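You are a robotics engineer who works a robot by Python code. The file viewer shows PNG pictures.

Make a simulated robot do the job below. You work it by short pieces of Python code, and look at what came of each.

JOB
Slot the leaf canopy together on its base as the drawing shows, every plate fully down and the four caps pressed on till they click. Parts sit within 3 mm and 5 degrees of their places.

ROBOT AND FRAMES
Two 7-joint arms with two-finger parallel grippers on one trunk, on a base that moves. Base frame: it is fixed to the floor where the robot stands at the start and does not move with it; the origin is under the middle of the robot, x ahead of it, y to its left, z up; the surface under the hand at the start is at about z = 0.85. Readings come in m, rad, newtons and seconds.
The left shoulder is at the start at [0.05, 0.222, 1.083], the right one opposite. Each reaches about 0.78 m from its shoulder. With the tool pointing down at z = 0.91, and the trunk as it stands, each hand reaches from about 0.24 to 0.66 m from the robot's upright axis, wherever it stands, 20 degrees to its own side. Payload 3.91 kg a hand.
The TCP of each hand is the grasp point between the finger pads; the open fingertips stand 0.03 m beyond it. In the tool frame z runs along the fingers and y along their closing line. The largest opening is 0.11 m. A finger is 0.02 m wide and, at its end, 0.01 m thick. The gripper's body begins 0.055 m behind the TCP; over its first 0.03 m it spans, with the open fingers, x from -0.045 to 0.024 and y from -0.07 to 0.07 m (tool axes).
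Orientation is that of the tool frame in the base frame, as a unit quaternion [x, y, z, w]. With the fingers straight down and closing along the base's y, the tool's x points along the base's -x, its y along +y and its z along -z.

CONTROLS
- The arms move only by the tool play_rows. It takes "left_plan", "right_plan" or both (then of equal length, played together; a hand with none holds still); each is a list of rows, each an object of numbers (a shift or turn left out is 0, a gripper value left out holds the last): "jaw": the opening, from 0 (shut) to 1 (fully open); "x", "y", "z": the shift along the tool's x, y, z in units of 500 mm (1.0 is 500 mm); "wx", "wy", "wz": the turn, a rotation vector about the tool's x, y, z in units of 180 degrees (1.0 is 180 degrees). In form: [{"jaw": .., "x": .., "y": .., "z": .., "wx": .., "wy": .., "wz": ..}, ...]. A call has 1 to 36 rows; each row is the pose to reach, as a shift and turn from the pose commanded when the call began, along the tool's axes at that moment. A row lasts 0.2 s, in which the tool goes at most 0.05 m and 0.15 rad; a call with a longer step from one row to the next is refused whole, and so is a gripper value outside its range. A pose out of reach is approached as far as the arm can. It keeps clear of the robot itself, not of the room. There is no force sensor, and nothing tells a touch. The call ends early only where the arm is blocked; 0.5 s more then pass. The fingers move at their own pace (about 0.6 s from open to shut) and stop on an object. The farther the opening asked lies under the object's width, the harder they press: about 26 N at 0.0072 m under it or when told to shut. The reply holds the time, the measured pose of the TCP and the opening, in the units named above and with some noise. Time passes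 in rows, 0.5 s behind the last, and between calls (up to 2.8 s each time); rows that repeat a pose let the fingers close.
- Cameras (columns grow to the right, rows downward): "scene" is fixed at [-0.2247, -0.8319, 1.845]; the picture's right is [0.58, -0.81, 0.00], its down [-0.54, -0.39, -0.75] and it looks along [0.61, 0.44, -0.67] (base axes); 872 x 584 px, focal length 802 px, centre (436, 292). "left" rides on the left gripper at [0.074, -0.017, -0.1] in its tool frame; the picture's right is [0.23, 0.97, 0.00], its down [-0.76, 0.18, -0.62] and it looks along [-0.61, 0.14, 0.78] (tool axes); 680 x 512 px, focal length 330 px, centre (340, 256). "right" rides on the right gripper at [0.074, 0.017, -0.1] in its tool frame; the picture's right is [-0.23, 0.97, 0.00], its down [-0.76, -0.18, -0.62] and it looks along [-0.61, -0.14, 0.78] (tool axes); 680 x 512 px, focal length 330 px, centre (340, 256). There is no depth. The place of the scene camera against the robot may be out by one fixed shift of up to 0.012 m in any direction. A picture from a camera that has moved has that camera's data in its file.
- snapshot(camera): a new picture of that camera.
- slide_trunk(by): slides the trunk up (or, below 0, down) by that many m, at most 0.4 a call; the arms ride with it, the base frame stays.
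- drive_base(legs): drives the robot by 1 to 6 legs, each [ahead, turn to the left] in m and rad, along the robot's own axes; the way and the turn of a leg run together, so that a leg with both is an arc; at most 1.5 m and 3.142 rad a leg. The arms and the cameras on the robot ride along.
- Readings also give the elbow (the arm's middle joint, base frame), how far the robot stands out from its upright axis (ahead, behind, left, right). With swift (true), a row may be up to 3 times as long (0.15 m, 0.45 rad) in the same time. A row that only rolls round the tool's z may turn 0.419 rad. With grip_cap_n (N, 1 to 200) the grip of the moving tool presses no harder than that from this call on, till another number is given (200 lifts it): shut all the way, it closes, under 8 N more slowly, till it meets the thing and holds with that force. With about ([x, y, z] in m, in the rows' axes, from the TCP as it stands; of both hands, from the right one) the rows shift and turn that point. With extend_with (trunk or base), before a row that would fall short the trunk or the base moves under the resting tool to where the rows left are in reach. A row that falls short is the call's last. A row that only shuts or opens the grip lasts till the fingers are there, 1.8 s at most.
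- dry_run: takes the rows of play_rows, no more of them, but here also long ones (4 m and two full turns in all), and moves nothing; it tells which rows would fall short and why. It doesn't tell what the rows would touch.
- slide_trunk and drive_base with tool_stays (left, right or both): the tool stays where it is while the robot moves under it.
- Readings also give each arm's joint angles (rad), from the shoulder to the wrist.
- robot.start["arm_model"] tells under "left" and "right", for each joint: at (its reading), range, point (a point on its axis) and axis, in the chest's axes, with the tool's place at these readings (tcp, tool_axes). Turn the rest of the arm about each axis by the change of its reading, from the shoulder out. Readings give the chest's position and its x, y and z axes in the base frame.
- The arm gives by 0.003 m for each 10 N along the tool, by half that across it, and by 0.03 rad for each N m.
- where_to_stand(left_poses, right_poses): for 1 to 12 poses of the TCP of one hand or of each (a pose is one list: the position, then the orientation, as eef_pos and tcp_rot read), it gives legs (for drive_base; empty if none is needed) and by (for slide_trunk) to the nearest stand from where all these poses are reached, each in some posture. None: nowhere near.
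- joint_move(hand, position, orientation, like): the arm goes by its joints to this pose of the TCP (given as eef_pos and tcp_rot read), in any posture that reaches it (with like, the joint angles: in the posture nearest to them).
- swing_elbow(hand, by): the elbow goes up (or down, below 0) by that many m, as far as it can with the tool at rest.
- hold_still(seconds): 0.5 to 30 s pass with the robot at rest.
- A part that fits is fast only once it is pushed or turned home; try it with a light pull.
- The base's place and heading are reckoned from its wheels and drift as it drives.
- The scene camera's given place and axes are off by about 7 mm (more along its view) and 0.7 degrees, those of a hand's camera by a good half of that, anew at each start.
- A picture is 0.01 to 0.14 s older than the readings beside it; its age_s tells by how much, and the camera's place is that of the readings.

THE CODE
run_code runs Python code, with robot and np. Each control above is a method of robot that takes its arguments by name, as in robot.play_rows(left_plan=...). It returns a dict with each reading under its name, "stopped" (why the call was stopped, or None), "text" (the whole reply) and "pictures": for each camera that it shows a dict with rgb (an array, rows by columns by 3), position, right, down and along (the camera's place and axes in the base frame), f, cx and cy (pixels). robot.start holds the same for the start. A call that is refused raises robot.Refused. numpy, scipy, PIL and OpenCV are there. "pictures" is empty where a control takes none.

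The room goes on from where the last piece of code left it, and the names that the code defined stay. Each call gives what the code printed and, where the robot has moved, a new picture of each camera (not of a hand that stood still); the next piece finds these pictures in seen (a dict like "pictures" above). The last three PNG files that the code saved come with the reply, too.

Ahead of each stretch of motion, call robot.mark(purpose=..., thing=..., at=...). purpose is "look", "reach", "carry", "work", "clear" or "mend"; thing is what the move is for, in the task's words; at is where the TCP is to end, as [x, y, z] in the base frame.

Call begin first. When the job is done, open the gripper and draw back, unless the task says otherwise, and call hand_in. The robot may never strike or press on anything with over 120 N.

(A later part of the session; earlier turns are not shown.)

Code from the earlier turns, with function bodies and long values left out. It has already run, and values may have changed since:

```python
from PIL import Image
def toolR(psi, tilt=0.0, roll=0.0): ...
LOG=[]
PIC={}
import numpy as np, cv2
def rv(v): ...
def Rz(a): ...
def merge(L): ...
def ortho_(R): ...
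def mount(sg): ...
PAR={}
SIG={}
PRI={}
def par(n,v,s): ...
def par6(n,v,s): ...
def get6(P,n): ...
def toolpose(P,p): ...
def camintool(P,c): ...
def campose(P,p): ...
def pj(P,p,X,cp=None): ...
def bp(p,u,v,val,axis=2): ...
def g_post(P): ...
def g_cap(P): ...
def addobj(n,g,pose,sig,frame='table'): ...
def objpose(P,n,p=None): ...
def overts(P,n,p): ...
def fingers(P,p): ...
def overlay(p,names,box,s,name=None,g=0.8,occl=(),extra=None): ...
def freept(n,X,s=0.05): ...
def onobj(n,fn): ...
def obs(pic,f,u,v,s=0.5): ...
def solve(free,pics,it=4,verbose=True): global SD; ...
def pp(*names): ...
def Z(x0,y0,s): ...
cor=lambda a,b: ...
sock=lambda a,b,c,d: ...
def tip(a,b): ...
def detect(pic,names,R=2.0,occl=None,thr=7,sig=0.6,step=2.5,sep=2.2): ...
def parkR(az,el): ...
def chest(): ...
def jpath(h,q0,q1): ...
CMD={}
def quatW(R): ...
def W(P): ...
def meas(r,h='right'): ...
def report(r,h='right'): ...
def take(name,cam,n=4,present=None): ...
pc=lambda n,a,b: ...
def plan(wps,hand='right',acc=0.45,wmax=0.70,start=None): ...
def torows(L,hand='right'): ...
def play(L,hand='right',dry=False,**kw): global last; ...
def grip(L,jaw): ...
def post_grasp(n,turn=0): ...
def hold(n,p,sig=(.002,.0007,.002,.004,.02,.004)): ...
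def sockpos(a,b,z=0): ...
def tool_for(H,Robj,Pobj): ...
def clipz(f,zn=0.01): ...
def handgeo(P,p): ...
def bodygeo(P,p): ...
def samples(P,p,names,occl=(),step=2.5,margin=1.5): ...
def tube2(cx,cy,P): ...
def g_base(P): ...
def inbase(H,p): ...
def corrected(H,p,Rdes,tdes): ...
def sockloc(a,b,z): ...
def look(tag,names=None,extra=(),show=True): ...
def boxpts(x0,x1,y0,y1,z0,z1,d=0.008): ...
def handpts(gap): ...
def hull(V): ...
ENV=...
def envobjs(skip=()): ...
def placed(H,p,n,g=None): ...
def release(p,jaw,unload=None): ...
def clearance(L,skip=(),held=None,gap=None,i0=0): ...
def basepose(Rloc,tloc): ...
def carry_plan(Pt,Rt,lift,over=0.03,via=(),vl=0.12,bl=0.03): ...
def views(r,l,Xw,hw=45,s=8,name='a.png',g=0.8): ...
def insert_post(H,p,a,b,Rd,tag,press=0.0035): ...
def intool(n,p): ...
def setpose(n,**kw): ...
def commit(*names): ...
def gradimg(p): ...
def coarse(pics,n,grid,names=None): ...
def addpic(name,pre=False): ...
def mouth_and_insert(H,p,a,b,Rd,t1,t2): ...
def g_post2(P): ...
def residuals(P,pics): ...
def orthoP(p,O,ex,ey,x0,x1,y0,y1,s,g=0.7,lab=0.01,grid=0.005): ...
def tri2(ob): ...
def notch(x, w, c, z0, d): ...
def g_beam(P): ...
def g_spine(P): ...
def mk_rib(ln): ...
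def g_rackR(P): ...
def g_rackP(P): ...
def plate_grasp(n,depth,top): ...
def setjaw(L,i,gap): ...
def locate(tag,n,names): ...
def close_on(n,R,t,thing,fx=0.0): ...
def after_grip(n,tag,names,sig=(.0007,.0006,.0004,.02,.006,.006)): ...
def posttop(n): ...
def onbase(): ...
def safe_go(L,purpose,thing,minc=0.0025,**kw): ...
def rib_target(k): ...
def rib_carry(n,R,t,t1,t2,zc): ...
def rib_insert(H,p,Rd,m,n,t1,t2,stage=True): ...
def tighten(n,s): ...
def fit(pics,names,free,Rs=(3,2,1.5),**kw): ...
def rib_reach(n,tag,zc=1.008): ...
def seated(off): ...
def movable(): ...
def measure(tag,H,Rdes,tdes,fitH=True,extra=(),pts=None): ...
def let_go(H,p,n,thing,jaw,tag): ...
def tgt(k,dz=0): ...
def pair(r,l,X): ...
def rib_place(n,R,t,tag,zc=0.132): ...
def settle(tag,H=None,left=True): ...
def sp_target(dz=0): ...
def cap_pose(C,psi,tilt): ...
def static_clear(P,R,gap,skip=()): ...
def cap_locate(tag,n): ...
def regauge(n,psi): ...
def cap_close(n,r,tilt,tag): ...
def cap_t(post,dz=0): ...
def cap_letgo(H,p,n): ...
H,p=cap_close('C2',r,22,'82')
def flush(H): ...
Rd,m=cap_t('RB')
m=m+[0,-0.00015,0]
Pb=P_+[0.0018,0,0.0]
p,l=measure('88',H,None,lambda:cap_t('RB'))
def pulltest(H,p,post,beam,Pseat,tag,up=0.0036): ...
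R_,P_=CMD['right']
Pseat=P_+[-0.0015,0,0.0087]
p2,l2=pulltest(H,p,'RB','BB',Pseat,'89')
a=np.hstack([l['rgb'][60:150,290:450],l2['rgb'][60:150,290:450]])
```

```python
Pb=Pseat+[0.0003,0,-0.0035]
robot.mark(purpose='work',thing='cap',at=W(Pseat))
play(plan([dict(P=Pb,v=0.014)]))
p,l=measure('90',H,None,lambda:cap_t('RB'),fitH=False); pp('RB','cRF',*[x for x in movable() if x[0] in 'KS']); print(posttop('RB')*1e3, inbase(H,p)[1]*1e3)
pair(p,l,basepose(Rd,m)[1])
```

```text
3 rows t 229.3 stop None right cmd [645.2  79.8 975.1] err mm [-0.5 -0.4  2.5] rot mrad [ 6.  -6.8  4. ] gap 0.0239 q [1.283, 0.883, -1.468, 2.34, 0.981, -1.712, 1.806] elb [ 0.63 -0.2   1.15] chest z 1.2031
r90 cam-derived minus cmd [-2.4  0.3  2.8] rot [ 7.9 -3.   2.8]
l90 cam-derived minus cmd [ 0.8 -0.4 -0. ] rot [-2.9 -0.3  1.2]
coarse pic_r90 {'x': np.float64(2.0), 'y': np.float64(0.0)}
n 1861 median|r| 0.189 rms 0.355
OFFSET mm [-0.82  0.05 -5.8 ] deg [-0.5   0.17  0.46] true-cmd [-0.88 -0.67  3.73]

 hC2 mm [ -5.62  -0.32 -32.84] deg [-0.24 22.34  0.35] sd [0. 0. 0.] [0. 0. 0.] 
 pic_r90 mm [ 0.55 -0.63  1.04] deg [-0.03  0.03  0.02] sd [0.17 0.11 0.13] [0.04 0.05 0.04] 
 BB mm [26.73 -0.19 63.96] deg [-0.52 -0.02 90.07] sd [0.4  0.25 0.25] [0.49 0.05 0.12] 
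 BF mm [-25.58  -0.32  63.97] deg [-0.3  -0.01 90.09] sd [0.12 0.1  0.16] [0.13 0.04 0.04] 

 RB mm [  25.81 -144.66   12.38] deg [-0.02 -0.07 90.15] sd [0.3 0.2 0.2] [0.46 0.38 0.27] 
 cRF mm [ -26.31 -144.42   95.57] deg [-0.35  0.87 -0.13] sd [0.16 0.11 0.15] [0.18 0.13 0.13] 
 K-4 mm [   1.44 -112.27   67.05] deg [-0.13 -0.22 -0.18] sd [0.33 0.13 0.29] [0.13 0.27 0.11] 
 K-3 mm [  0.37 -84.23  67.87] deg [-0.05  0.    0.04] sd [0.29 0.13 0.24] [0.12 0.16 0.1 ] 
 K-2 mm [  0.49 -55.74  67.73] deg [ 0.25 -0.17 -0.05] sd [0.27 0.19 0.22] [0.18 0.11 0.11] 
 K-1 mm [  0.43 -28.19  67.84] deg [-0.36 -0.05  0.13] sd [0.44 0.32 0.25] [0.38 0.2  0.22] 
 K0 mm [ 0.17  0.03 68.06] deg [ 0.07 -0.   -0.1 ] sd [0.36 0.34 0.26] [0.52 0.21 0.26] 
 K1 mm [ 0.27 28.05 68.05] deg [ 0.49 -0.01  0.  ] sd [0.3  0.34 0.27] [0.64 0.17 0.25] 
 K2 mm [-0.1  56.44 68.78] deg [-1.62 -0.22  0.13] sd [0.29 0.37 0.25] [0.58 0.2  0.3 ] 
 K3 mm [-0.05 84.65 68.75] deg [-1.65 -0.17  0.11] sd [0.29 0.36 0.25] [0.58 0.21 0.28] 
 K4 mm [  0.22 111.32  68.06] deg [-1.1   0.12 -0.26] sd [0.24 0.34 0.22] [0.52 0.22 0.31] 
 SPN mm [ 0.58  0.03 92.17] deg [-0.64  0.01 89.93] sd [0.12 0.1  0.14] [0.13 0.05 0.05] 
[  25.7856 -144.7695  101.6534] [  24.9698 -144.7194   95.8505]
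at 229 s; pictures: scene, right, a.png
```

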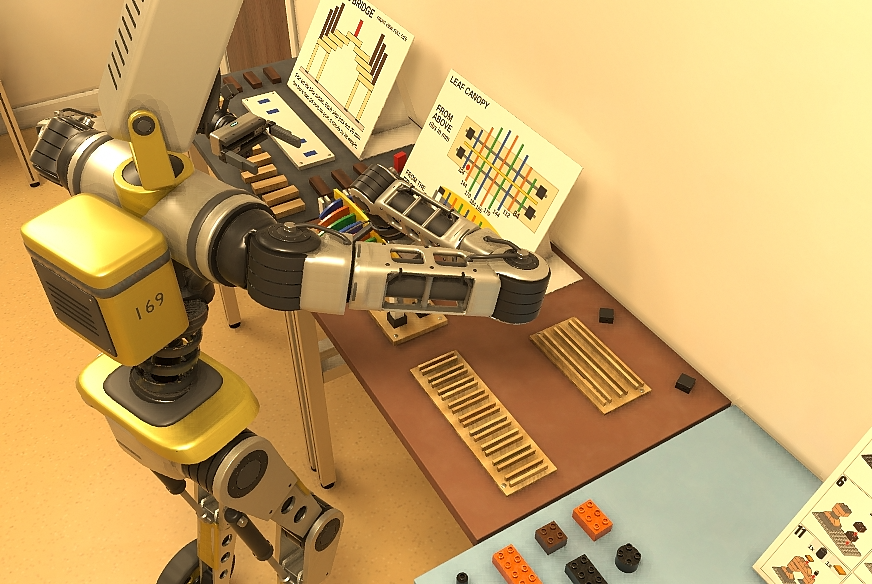

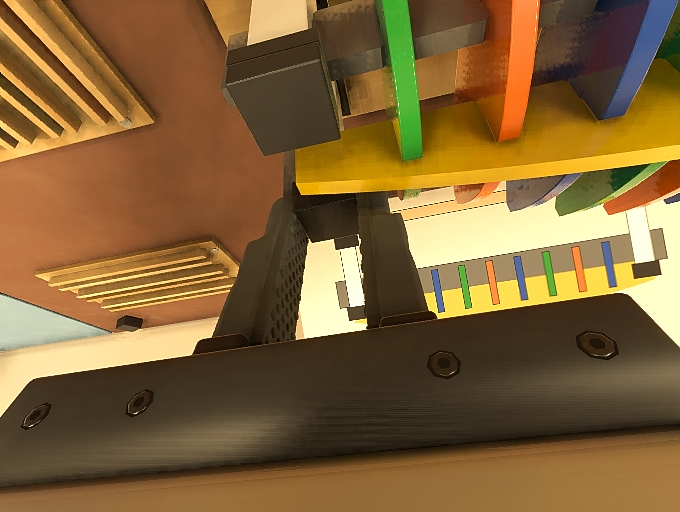

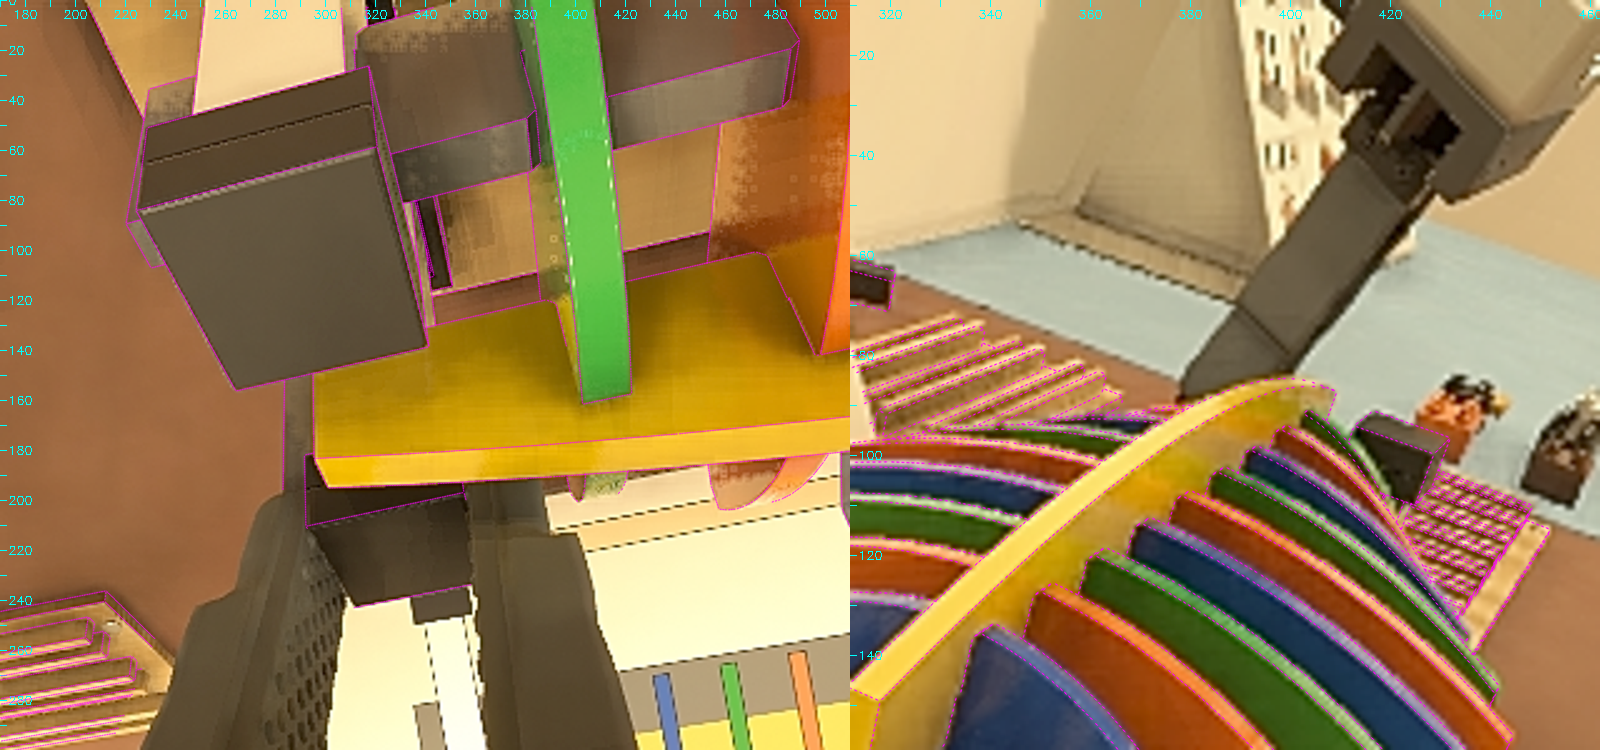

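```python
cap_letgo(H,p,'cRB')
setpose('K-4',x=0.0,z=0.0683,b=0.0)
print(ENV['wall'])
q=PIC['r81']; im=q['rgb'].copy()
# wall foot: find the edge along columns and put it on the table plane
g=im.astype(float).sum(2); pts=[]
for x in range(10,210,15):
    y0=int(121+(262-121)*x/222); col=g[y0-14:y0+14,x]; d=np.diff(col); k=np.argmax(d); pts.append((x+0.5,y0-14+k+1.0))
from scipy.optimize import least_squares
for px in pts:
    s=least_squares(lambda a:(pj(PAR,q,np.array([[a[0],a[1],PAR['zt']]]))[0]-px),[0.98,-0.05]); print(px,(s.x*1e3).round(1))
for n,psi in(('C3',52),('C4',24)):
    psi=regauge(n,psi); pp(n)
    for tilt in(22,25,32,35,38): print(n,tilt,static_clear(*cap_pose(objpose(PAR,n)[1],psi,tilt),0.035,skip=(n,)))
```

```text
2 rows t 230.4 stop None right cmd [645.2  79.8 978.3] err mm [-1.1  0.  -1.2] rot mrad [-1.9  1.9  2.9] gap 0.0287 q [1.285, 0.878, -1.466, 2.334, 0.99, -1.717, 1.801] elb [ 0.63 -0.2   1.14] chest z 1.2031
[[-0.    -0.    -1.     0.5  ]
 [-0.    -0.    -1.     0.5  ]
 [ 0.    -1.     0.    -1.   ]
 [ 0.    -1.     0.    -1.   ]
 [ 1.    -0.    -0.    -1.2  ]
 [ 1.    -0.    -0.    -1.2  ]
 [-1.    -0.    -0.     0.983]
 [-1.    -0.    -0.     0.983]
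 [ 0.     1.    -0.    -1.   ]
 [ 0.     1.    -0.    -1.   ]
 [-0.    -0.     1.    -1.6  ]
 [-0.    -0.     1.    -1.6  ]]
(10.5, np.float64(127.0)) [986.7 -93.6]
(25.5, np.float64(136.0)) [986.5 -89.6]
(40.5, np.float64(146.0)) [986.7 -85.1]
(55.5, np.float64(155.0)) [986.4 -80.6]
(70.5, np.float64(165.0)) [986.6 -75.4]
(85.5, np.float64(174.0)) [986.3 -70.2]
(100.5, np.float64(184.0)) [986.5 -64.2]
(115.5, np.float64(194.0)) [986.8 -57.7]
(130.5, np.float64(203.0)) [986.4 -51.1]
(145.5, np.float64(213.0)) [986.7 -43.5]
(160.5, np.float64(222.0)) [986.4 -35.7]
(175.5, np.float64(232.0)) [986.6 -26.6]
(190.5, np.float64(241.0)) [986.2 -17.2]
(205.5, np.float64(257.0)) [990.8  -1.2]

 C3 mm [936.76 -91.92   0.  ] deg [ 0.   0.  51.7] sd [0. 0. 0.] [0. 0. 0.] 
C3 22 {'body-wall': np.float64(-2.4), 'fing-table': np.float64(1.8), 'fing-wall': np.float64(14.6), 'fing-rackP': np.float64(19.8)}
C3 25 {'body-wall': np.float64(0.2), 'fing-table': np.float64(1.8), 'fing-wall': np.float64(14.4), 'fing-rackP': np.float64(20.0)}
C3 32 {'fing-table': np.float64(1.7), 'body-wall': np.float64(6.1), 'fing-wall': np.float64(14.1), 'fing-rackP': np.float64(19.2)}
C3 35 {'fing-table': np.float64(1.6), 'body-wall': np.float64(8.6), 'fing-wall': np.float64(14.0), 'fing-rackP': np.float64(18.7)}
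C3 38 {'fing-table': np.float64(1.6), 'body-wall': np.float64(11.1), 'fing-wall': np.float64(13.9), 'cam-rackP': np.float64(15.9), 'fing-rackP': np.float64(18.2)}

 C4 mm [ 945.56 -285.2     0.  ] deg [ 0.    0.   24.11] sd [0. 0. 0.] [0. 0. 0.] 
C4 22 {'fing-table': np.float64(1.8), 'body-wall': np.float64(12.7), 'fing-wall': np.float64(13.2)}
C4 25 {'fing-table': np.float64(1.8), 'fing-wall': np.float64(13.0), 'body-wall': np.float64(16.8)}
C4 32 {'fing-table': np.float64(1.7), 'fing-wall': np.float64(12.5)}
C4 35 {'fing-table': np.float64(1.6), 'fing-wall': np.float64(12.3)}
C4 38 {'fing-table': np.float64(1.6), 'fing-wall': np.float64(12.2)}
at 230 s; pictures: scene, right
```

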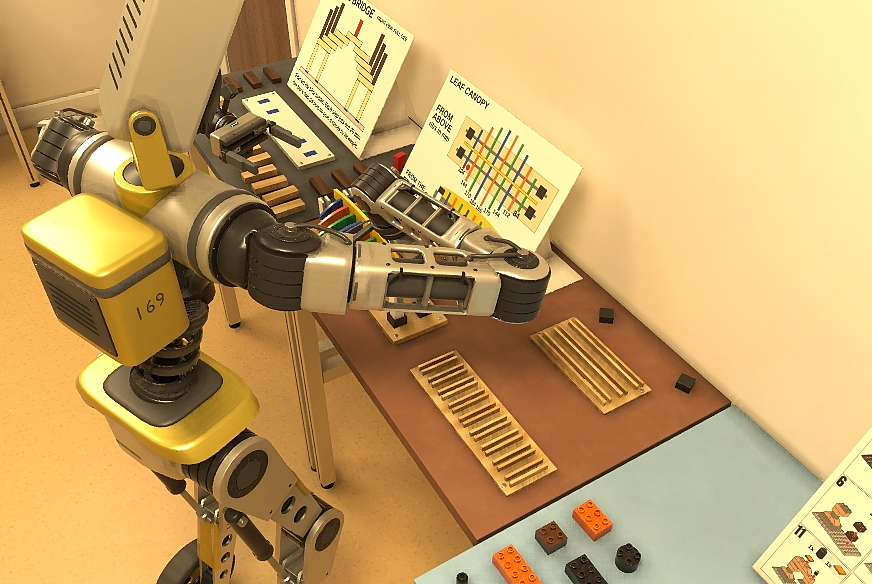

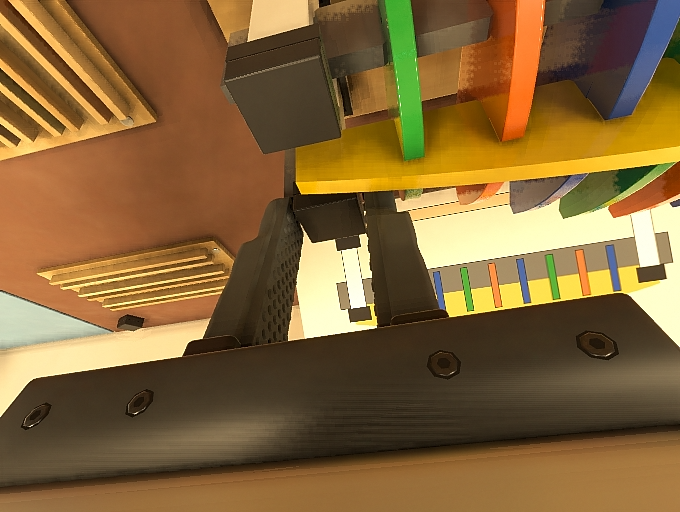

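```python
def drawhand(l,r,box,s):
    Rt,tt=toolpose(PAR,r); x0,y0,x1,y1=box
    im=cv2.resize(np.ascontiguousarray(l['rgb'][y0:y1,x0:x1]),None,fx=s,fy=s,interpolation=cv2.INTER_CUBIC)
    import itertools
    for (lo,hi),col in((((-.026,-.065,-.1),(.024,.065,-.055)),(255,0,255)),(((-.045,-.03,-.1),(.024,.03,-.055)),(0,255,255))):
        V=np.array(list(itertools.product(*zip(lo,hi)))); q=(pj(PAR,l,V@Rt.T+tt)-[x0,y0])*s
        for a,b in itertools.combinations(range(8),2):
            if (V[a]!=V[b]).sum()==1: cv2.line(im,tuple(q[a].astype(int)),tuple(q[b].astype(int)),col,1,cv2.LINE_AA)
    return im
a=drawhand(PIC['l88'],PIC['r88'],(370,0,500,100),6); b=drawhand(PIC['l77'],PIC['r77'],(390,0,520,100),6)
Image.fromarray(np.hstack([a,b])).save('a.png')
```

```text
at 230 s; pictures: a.png
```

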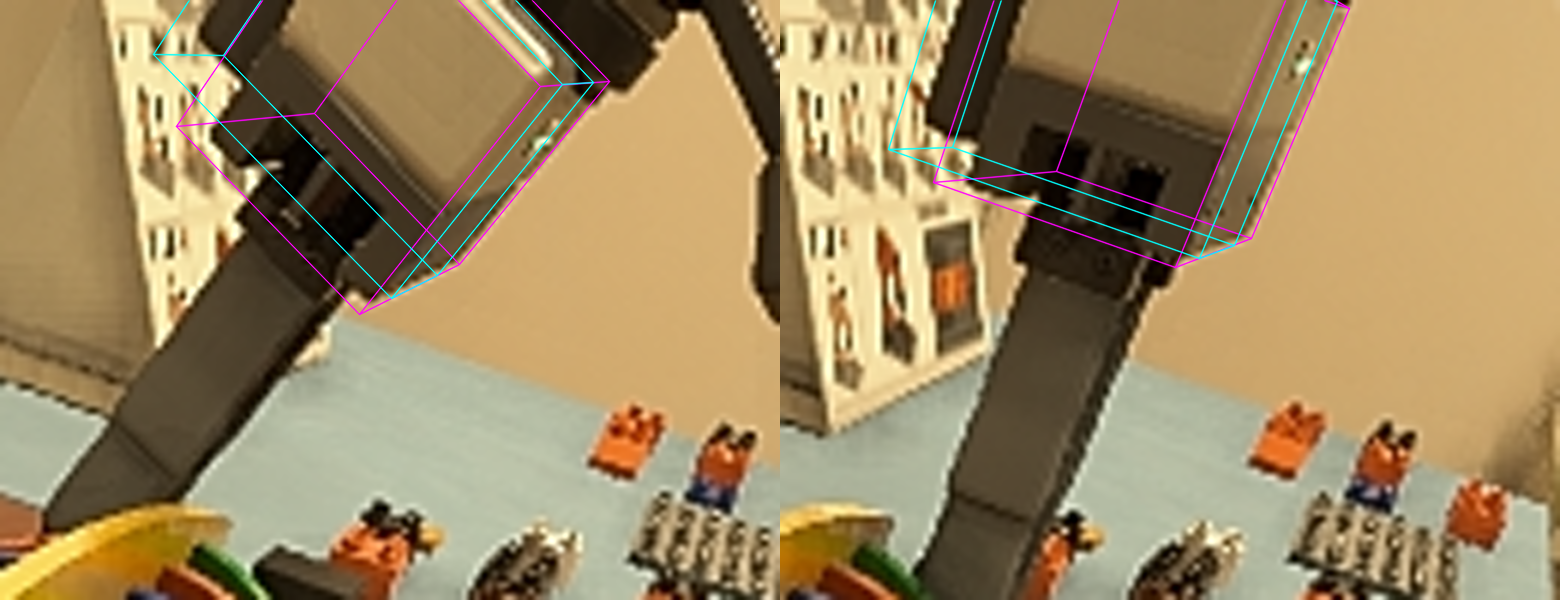

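```python
a=drawhand(PIC['l71'],PIC['r71'],(320,0,520,110),6); Image.fromarray(a).save('a.png')
print([k for k in PIC if k[0]=='l'])
```

```text
['l0', 'l1', 'l2', 'l3', 'l4', 'l5', 'l6', 'l7', 'l8', 'l9', 'l10', 'l11', 'l12', 'l13', 'l15', 'l16', 'l17', 'l18', 'l21', 'l22', 'l23', 'l24', 'l27', 'l28', 'l29', 'l30', 'l33', 'l34', 'l35', 'l36', 'l39', 'l40', 'l41', 'l42', 'l44b', 'l44d', 'l45', 'l47b', 'l47d', 'l48', 'l50b', 'l50c', 'l50d', 'l51', 'l53b', 'l53c', 'l53d', 'l54', 'l56b', 'l56c', 'l56d', 'l57', 'l59b', 'l59c', 'l59d', 'l60', 'l62b', 'l62d', 'l63', 'l65b', 'l65c', 'l65d', 'l66', 'l69', 'l70', 'l71', 'l72', 'l75', 'l76', 'l77', 'l78', 'l79', 'l80', 'l83', 'l84', 'l85', 'l86', 'l87', 'l88', 'l89', 'l90']
at 230 s; pictures: a.png
```

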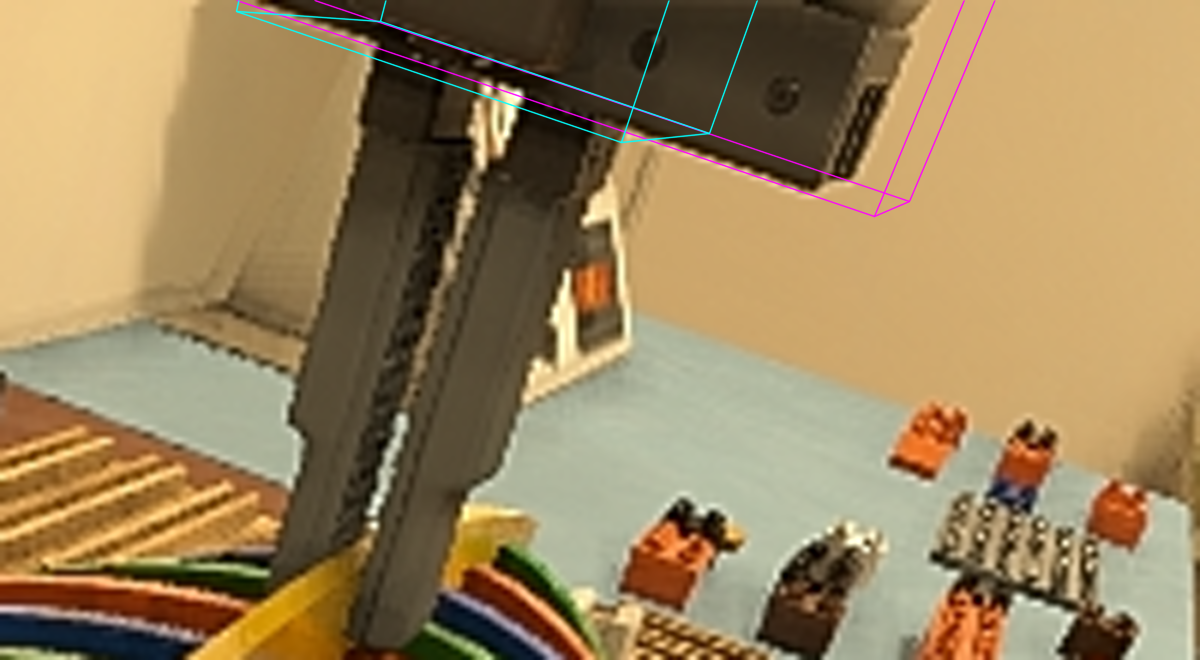

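```python
ENV['wall'][6:8,3]=0.9865
def handpts(gap):
    g=gap/2; F=[]
    for s in(-1,1):
        F+=[boxpts(-.01,.01,*sorted((s*g,s*(g+.0125))),0.008,0.03,0.004),boxpts(-.01,.01,*sorted((s*g,s*(g+.018))),-0.055,0.008,0.005)]
    return dict(fing=np.vstack(F),body=np.vstack([boxpts(-.024,.024,-.060,.060,-.1,-.055),boxpts(-.045,.024,-.03,.03,-.1,-.055),boxpts(-.047,.047,-.047,.047,-.235,-.1,0.012)]),cam=boxpts(.05,.105,-.012,.045,-.14,-.08))
psi=regauge('C3',52); Pg,Rg=cap_pose(objpose(PAR,'C3')[1],psi,26); Pg=Pg+[0,0,0.0004]; P0=CMD['right'][1]; print(Pg)
L=plan([dict(P=P0+[0,0,0.034],v=0.10,b=0.016),dict(P=[0.71,-0.02,1.005],R=toolR(18,24),b=0.05),dict(P=Pg+[-0.03,-0.02,0.055],R=Rg,b=0.035),dict(P=Pg+[-0.006,-0.0076,0.024],b=0.012),dict(P=Pg,v=0.06)])
L=setjaw(L,4,0.035)
safe_go(L,'reach','cap',i0=1,minc=0.001)
r=cap_locate('91','C3')
```

```text
[ 0.9314 -0.0987  0.8845]
clear: fing-cRB 1@1, fing-K-4 2@1, fing-table 2@15, fing-RB 4@1, fing-C3 5@14, fing-BB 6@1, fing-SPN 7@1, body-wall 10@15, fing-wall 18@15, fing-rackP 20@15, fing-cRF 22@1, fing-K-3 24@1
15 rows; dry: every row is in reach
15 rows t 233.8 stop None right cmd [931.4 -98.7 884.5] err mm [-2.   0.5 -1.8] rot mrad [-1.3 -0.1 -2.6] gap 0.0348 q [1.155, 1.014, -1.407, 0.965, 1.791, -0.916, -0.681] elb [ 0.61 -0.24  1.13] chest z 1.2029
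r91 cam-derived minus cmd [-1.5  0.6 -1.3] rot [-0.1 -0.6 -3.4]
coarse C3 {'x': np.float64(-1.0), 'y': np.float64(0.0), 'c': np.float64(0.0)}
n 164 median|r| 0.374 rms 0.618
n 1054 median|r| 0.356 rms 0.685
in hand [ -6.3   -1.13 -33.85] [-0.09 26.3   0.23] true-cmd [-1.79 -0.82 -0.99]

 C3 mm [936.23 -92.9   -0.04] deg [ 0.    0.04 51.66] sd [0.11 0.12 0.09] [0.06 0.06 0.25] 
 pic_r91 mm [-0.02 -1.39  0.56] deg [ 0.3  -0.02 -0.05] sd [0.02 0.08 0.06] [0.05 0.04 0.03]
at 234 s; pictures: scene, right, b.png
```

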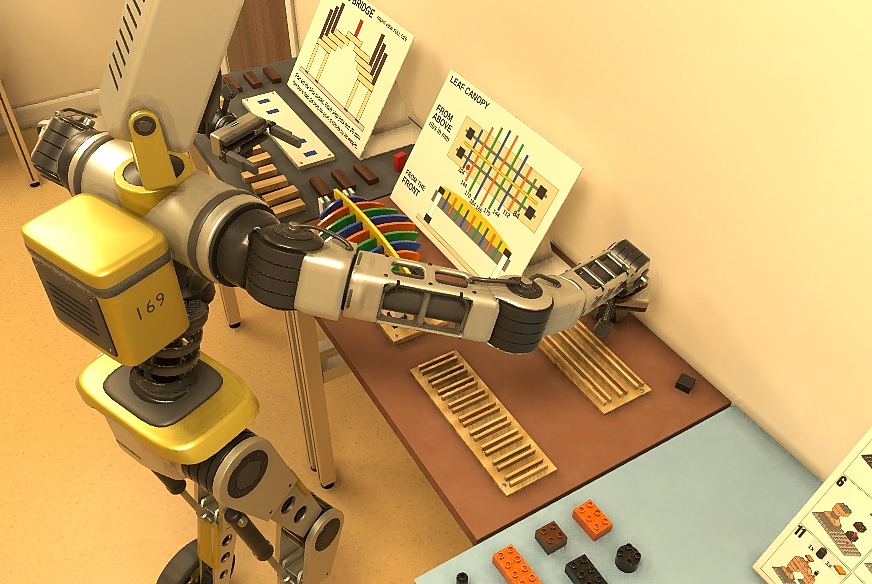

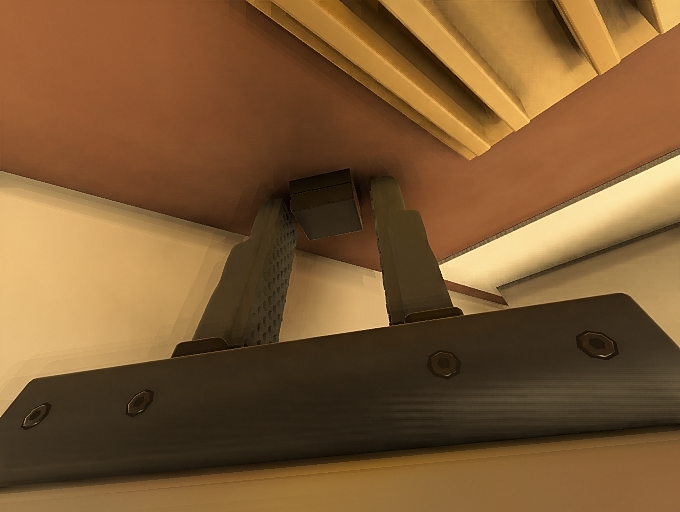

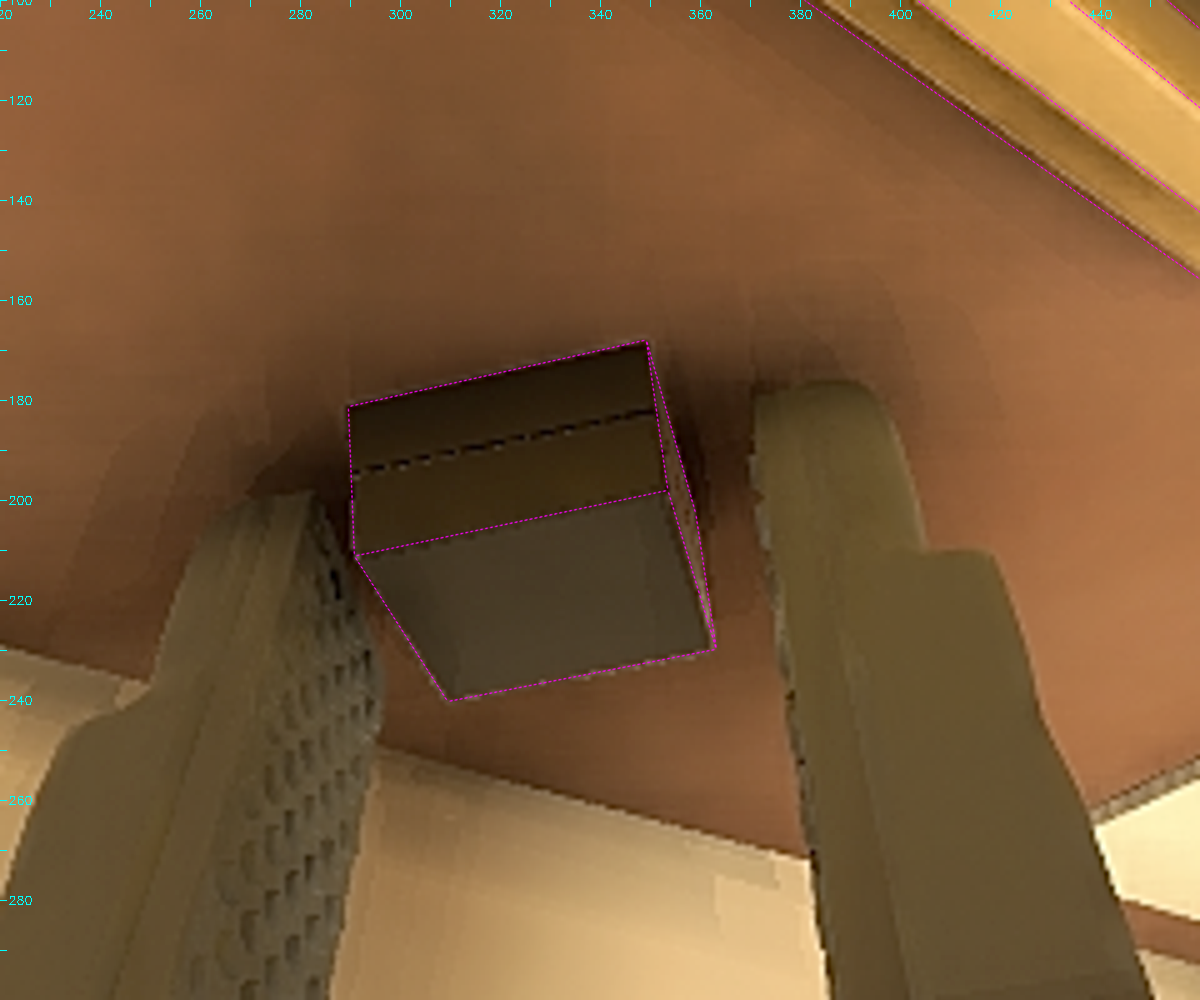

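```python
H,p=cap_close('C3',r,26,'92')
flush(H); fit(['r92'],[H],[H],Rs=(2,1.5),step=1.2); pp(H)
for k in 'xzb': PRI[H+'.'+k]=PAR[H+'.'+k]
assert 0.0225<LOG[-1]['right_finger_gap']<0.025
Rd,m=cap_t('LF'); Pt,Rt=tool_for(H,*basepose(Rd,m+[0,0,0.003])); P0=CMD['right'][1]; print(Pt)
L=plan([dict(P=P0+[-0.006,-0.0076,0.026],v=0.10,b=0.014),dict(P=[0.86,-0.105,0.965],R=toolR(46,26),b=0.04),dict(P=[0.66,0.0,1.025],R=toolR(18,26),b=0.07),dict(P=[Pt[0],0.25,1.025],R=Rt,b=0.05),dict(P=Pt+[0,0,0.031],b=0.016),dict(P=Pt,v=0.05)])
clearance(L,held=H,i0=2); play(L,dry=True);
```

```text
shift [0.95 0.09 0.85]
2 rows t 234.4 stop None right cmd [932.3 -98.6 885.4] err mm [-0.6 -0.4 -0.8] rot mrad [-3.2 -0.9 -3.5] gap 0.024 q [1.159, 1.009, -1.403, 0.951, 1.792, -0.923, -0.688] elb [ 0.61 -0.24  1.13] chest z 1.2029
r92 cam-derived minus cmd [-0.9  0.1 -0.3] rot [-1.9 -1.2 -4.7]
coarse pic_r92 {'x': np.float64(0.4), 'y': np.float64(-1.2)}
n 759 median|r| 0.892 rms 1.372

 hC3 mm [ -8.2    0.9  -34.24] deg [ 0.39 26.07  0.23] sd [0. 0. 0.] [0. 0. 0.] 
coarse hC3 {'x': np.float64(1.2), 'y': np.float64(-1.2)}
n 874 median|r| 0.779 rms 1.284

 hC3 mm [ -7.14  -0.17 -34.31] deg [ 0.14 26.48  0.08] sd [0.16 0.14 0.3 ] [0.43 0.28 0.35] 
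n 873 median|r| 0.778 rms 1.284

 hC3 mm [ -7.17  -0.25 -34.29] deg [-0.24 26.68 -0.1 ] sd [0.16 0.12 0.3 ] [0.36 0.27 0.31] 
[0.5889 0.3686 0.9891]
clear: part-LF 3@22, fing-LF 5@22, fing-K4 6@22, part-BF 10@22, fing-SPN 10@21, part-SPN 12@22, fing-BF 13@22, body-wall 14@2, part-K4 16@20, part-table 18@2, fing-table 21@2, part-K3 23@18, part-K2 24@17, fing-K3 25@19
22 rows; dry: every row is in reach
at 234 s; pictures: scene, right, b.png
```

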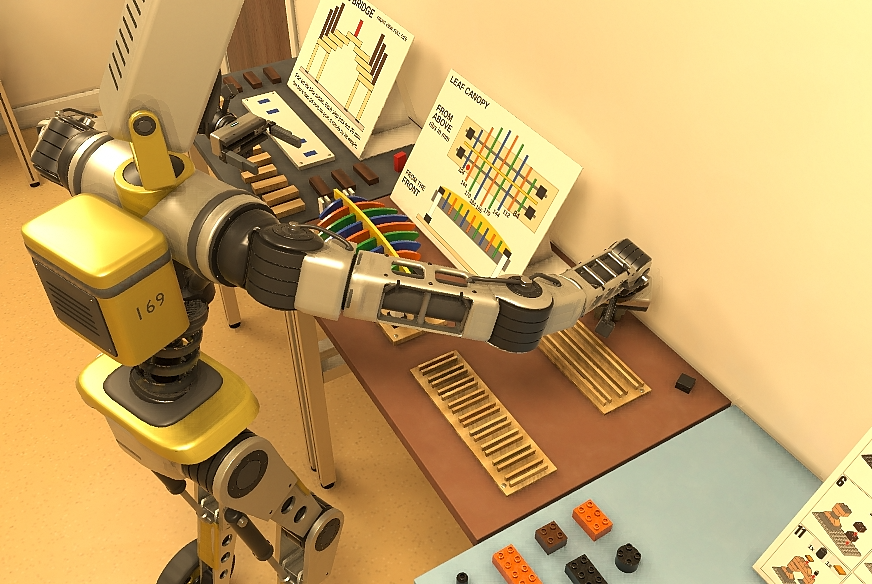

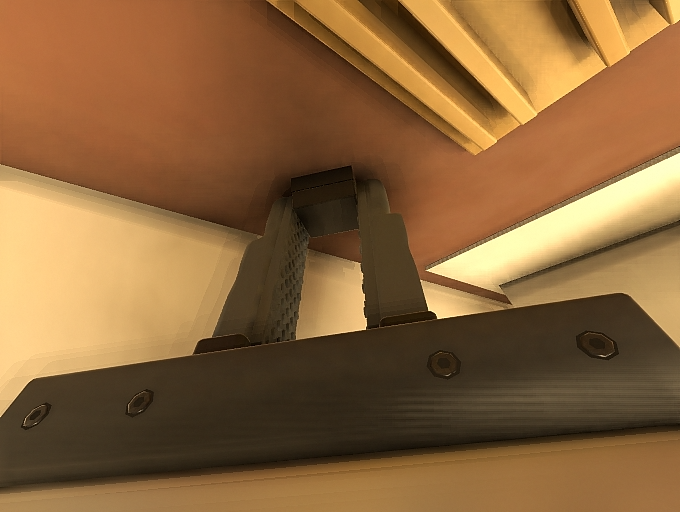

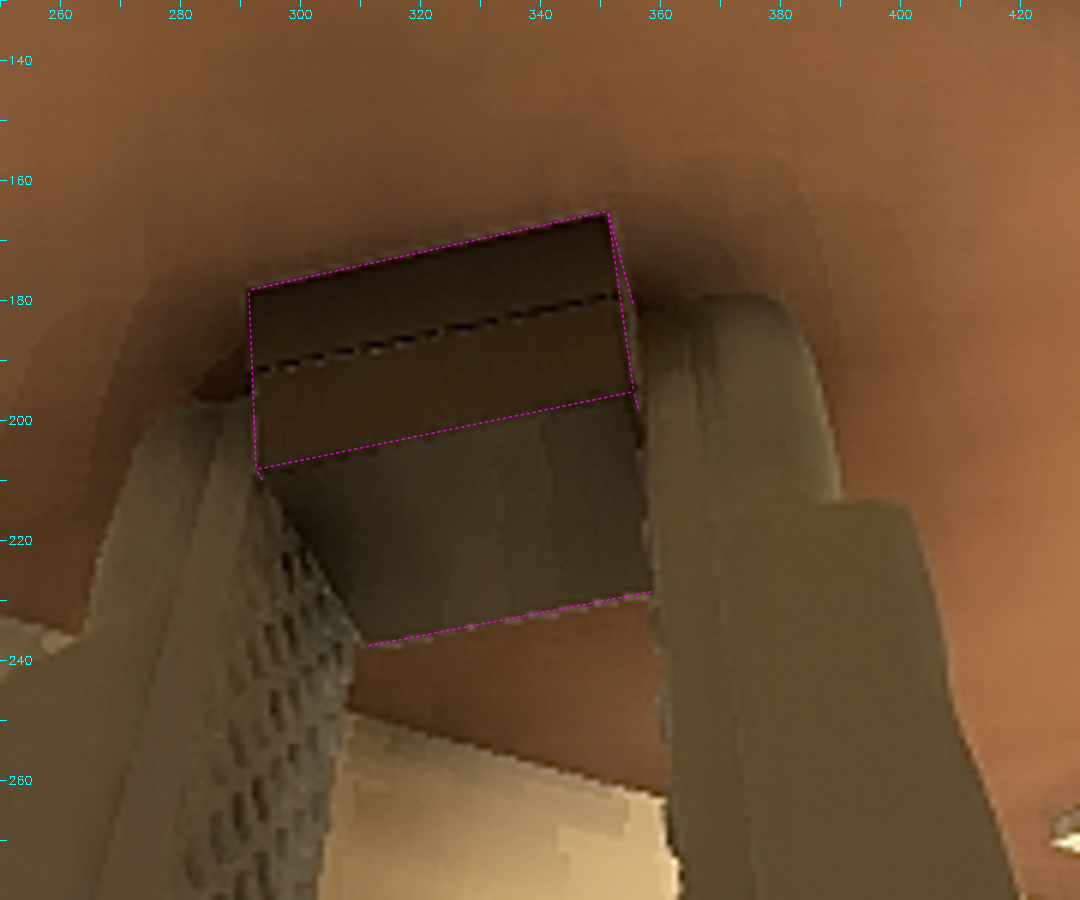

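```python
from scipy.spatial import cKDTree
def lefthand_gap(L):
    Rl,Pl=CMD['left']; hp=handpts(0.11); hp['cam']=hp['cam']*[1,-1,1]; T=cKDTree(np.vstack(list(hp.values()))@Rl.T+Pl)
    X=np.vstack(list(handpts(0.03).values())); return min(T.query(X@R.T+P)[0].min() for P,R,_ in L)
g=lefthand_gap(L); print('left hand gap',g); assert g>0.015
safe_go(L,'carry','cap',held=H,i0=2,minc=0.002)
p,l=measure('93',H,None,lambda:cap_t('LF')); commit(H); pp('LF','LB'); print(posttop('LF')*1e3,posttop('LB')*1e3)
pair(p,l,basepose(Rd,m)[1])
```

```text
left hand gap 0.04709720807865654
clear: part-LF 3@22, fing-LF 5@22, fing-K4 6@22, part-BF 10@22, fing-SPN 10@21, part-SPN 12@22, fing-BF 13@22, body-wall 14@2, part-K4 16@20, part-table 18@2, fing-table 21@2, part-K3 23@18, part-K2 24@17, fing-K3 25@19
22 rows; dry: every row is in reach
22 rows t 239.1 stop None right cmd [588.9 368.6 989.1] err mm [-1.2 -0.2  1.5] rot mrad [-2.8 -2.4  2.8] gap 0.024 q [1.534, -0.182, -1.688, 1.408, 1.129, -1.653, 2.002] elb [0.6  0.1  1.19] chest z 1.2059
r93 cam-derived minus cmd [-1.  -0.7  1.1] rot [-1.9 -1.6  0.6]
l93 cam-derived minus cmd [ 0.3 -0.9  0.7] rot [-1.4  1.8  1.3]
coarse pic_r93 {'x': np.float64(0.4), 'y': np.float64(1.6)}
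n 1843 median|r| 0.211 rms 0.395
OFFSET mm [-1.31  1.53  4.37] deg [-0.2   0.03 -0.1 ] true-cmd [-1.1   1.03  1.46]

 hC3 mm [ -7.21  -0.37 -34.37] deg [-0.26 26.75 -0.15] sd [0.14 0.14 0.23] [0.38 0.25 0.34] 
 pic_r93 mm [-0.01  1.52  0.18] deg [-0.09  0.05  0.03] sd [0.11 0.11 0.11] [0.05 0.05 0.03] 
 BB mm [26.77 -0.22 64.05] deg [-0.68 -0.03 90.06] sd [0.46 0.35 0.24] [0.48 0.05 0.17] 
 BF mm [-25.3   -0.1   64.07] deg [-0.8  -0.02 90.13] sd [0.26 0.08 0.17] [0.23 0.05 0.1 ] 

 LF mm [-25.91 144.48  12.62] deg [-0.27  0.08 89.91] sd [0.15 0.1  0.2 ] [0.16 0.12 0.23] 
 LB mm [ 26.33 144.6   12.71] deg [-0.59  0.62 89.99] sd [0.16 0.19 0.14] [0.17 0.27 0.25] 
[-26.324  144.6079 101.8845] [ 25.4023 145.5616 101.9715]
at 239 s; pictures: scene, right, a.png
```

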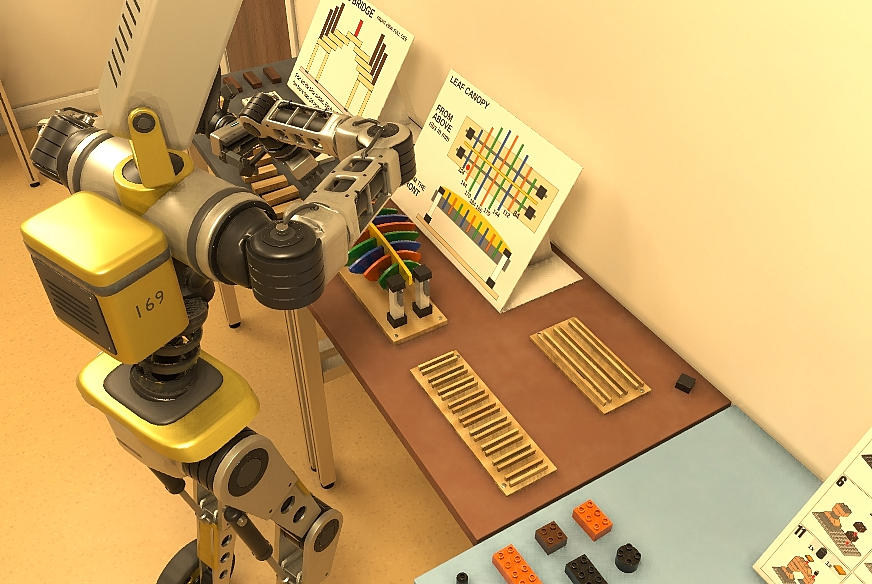

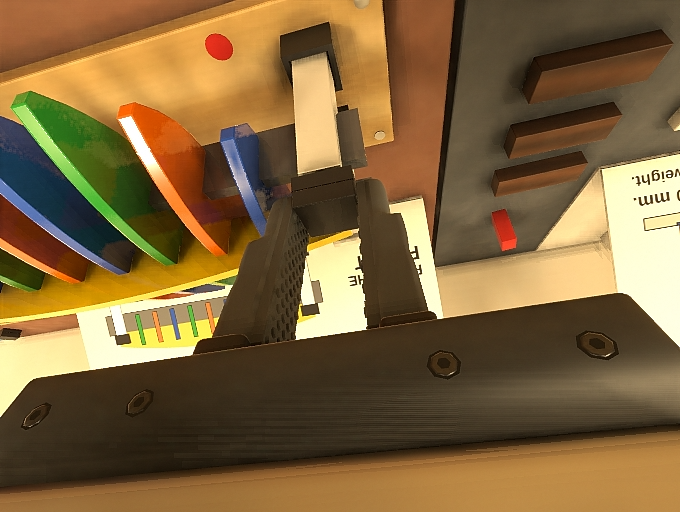

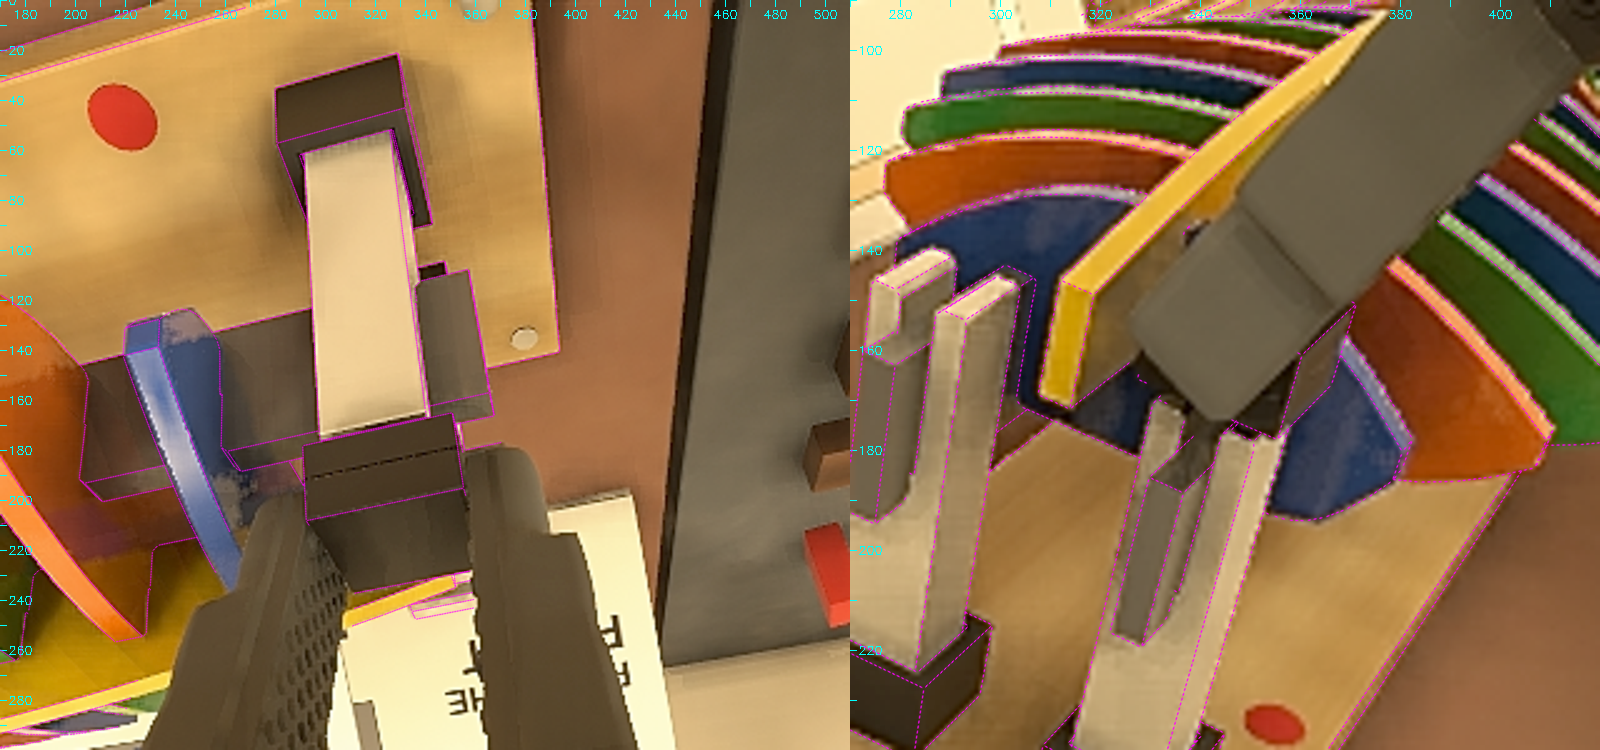

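```python
Rd,m=cap_t('LF'); off=inbase(H,p)[1]-m
Pa,Ra=corrected(H,p,Rd,m+[off[0]*0.2,off[1]*0.2,0.0025])
robot.mark(purpose='carry',thing='cap',at=W(Pa-[0,0,0.009]))
play(plan([dict(P=Pa,R=Ra,v=0.010),dict(P=Pa-[0,0,0.0015],v=0.010)]))
p,l=measure('94',H,None,lambda:cap_t('LF')); commit(H); pp('LF'); print(posttop('LF')*1e3)
pair(p,l,basepose(Rd,m)[1])
```

```text
3 rows t 240.0 stop None right cmd [589.9 367.3 985.8] err mm [-0.5 -0.5  0.5] rot mrad [ 1.1 -6.3  0.8] gap 0.024 q [1.527, -0.171, -1.695, 1.419, 1.115, -1.642, 2.011] elb [0.61 0.1  1.19] chest z 1.2059
r94 cam-derived minus cmd [-0.9  0.5  2.3] rot [-0.2 -6.4  0.8]
l94 cam-derived minus cmd [ 0.2 -0.9  0.7] rot [-1.5  1.8  1.3]
coarse pic_r94 {'x': np.float64(-0.4), 'y': np.float64(1.6)}
n 1883 median|r| 0.202 rms 0.385
OFFSET mm [0.84 0.23 0.19] deg [ 0.11 -0.29 -0.32] true-cmd [-0.27  0.9   0.82]

 hC3 mm [ -7.18  -0.42 -34.61] deg [-0.4  26.71 -0.19] sd [0.12 0.13 0.22] [0.38 0.24 0.33] 
 pic_r94 mm [ 0.44  0.92 -0.59] deg [ 0.05  0.08 -0.13] sd [0.11 0.11 0.11] [0.04 0.05 0.03] 
 BB mm [26.72 -0.22 64.02] deg [-0.69 -0.02 90.09] sd [0.46 0.35 0.25] [0.51 0.05 0.17] 
 BF mm [-25.31   0.03  64.11] deg [-0.94 -0.02 90.14] sd [0.26 0.08 0.17] [0.22 0.05 0.1 ] 

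 LF mm [-25.91 144.49  12.62] deg [-0.26  0.08 90.02] sd [0.15 0.1  0.2 ] [0.16 0.12 0.23] 
[-26.3057 144.6167 101.8846]
at 240 s; pictures: scene, right, a.png
```

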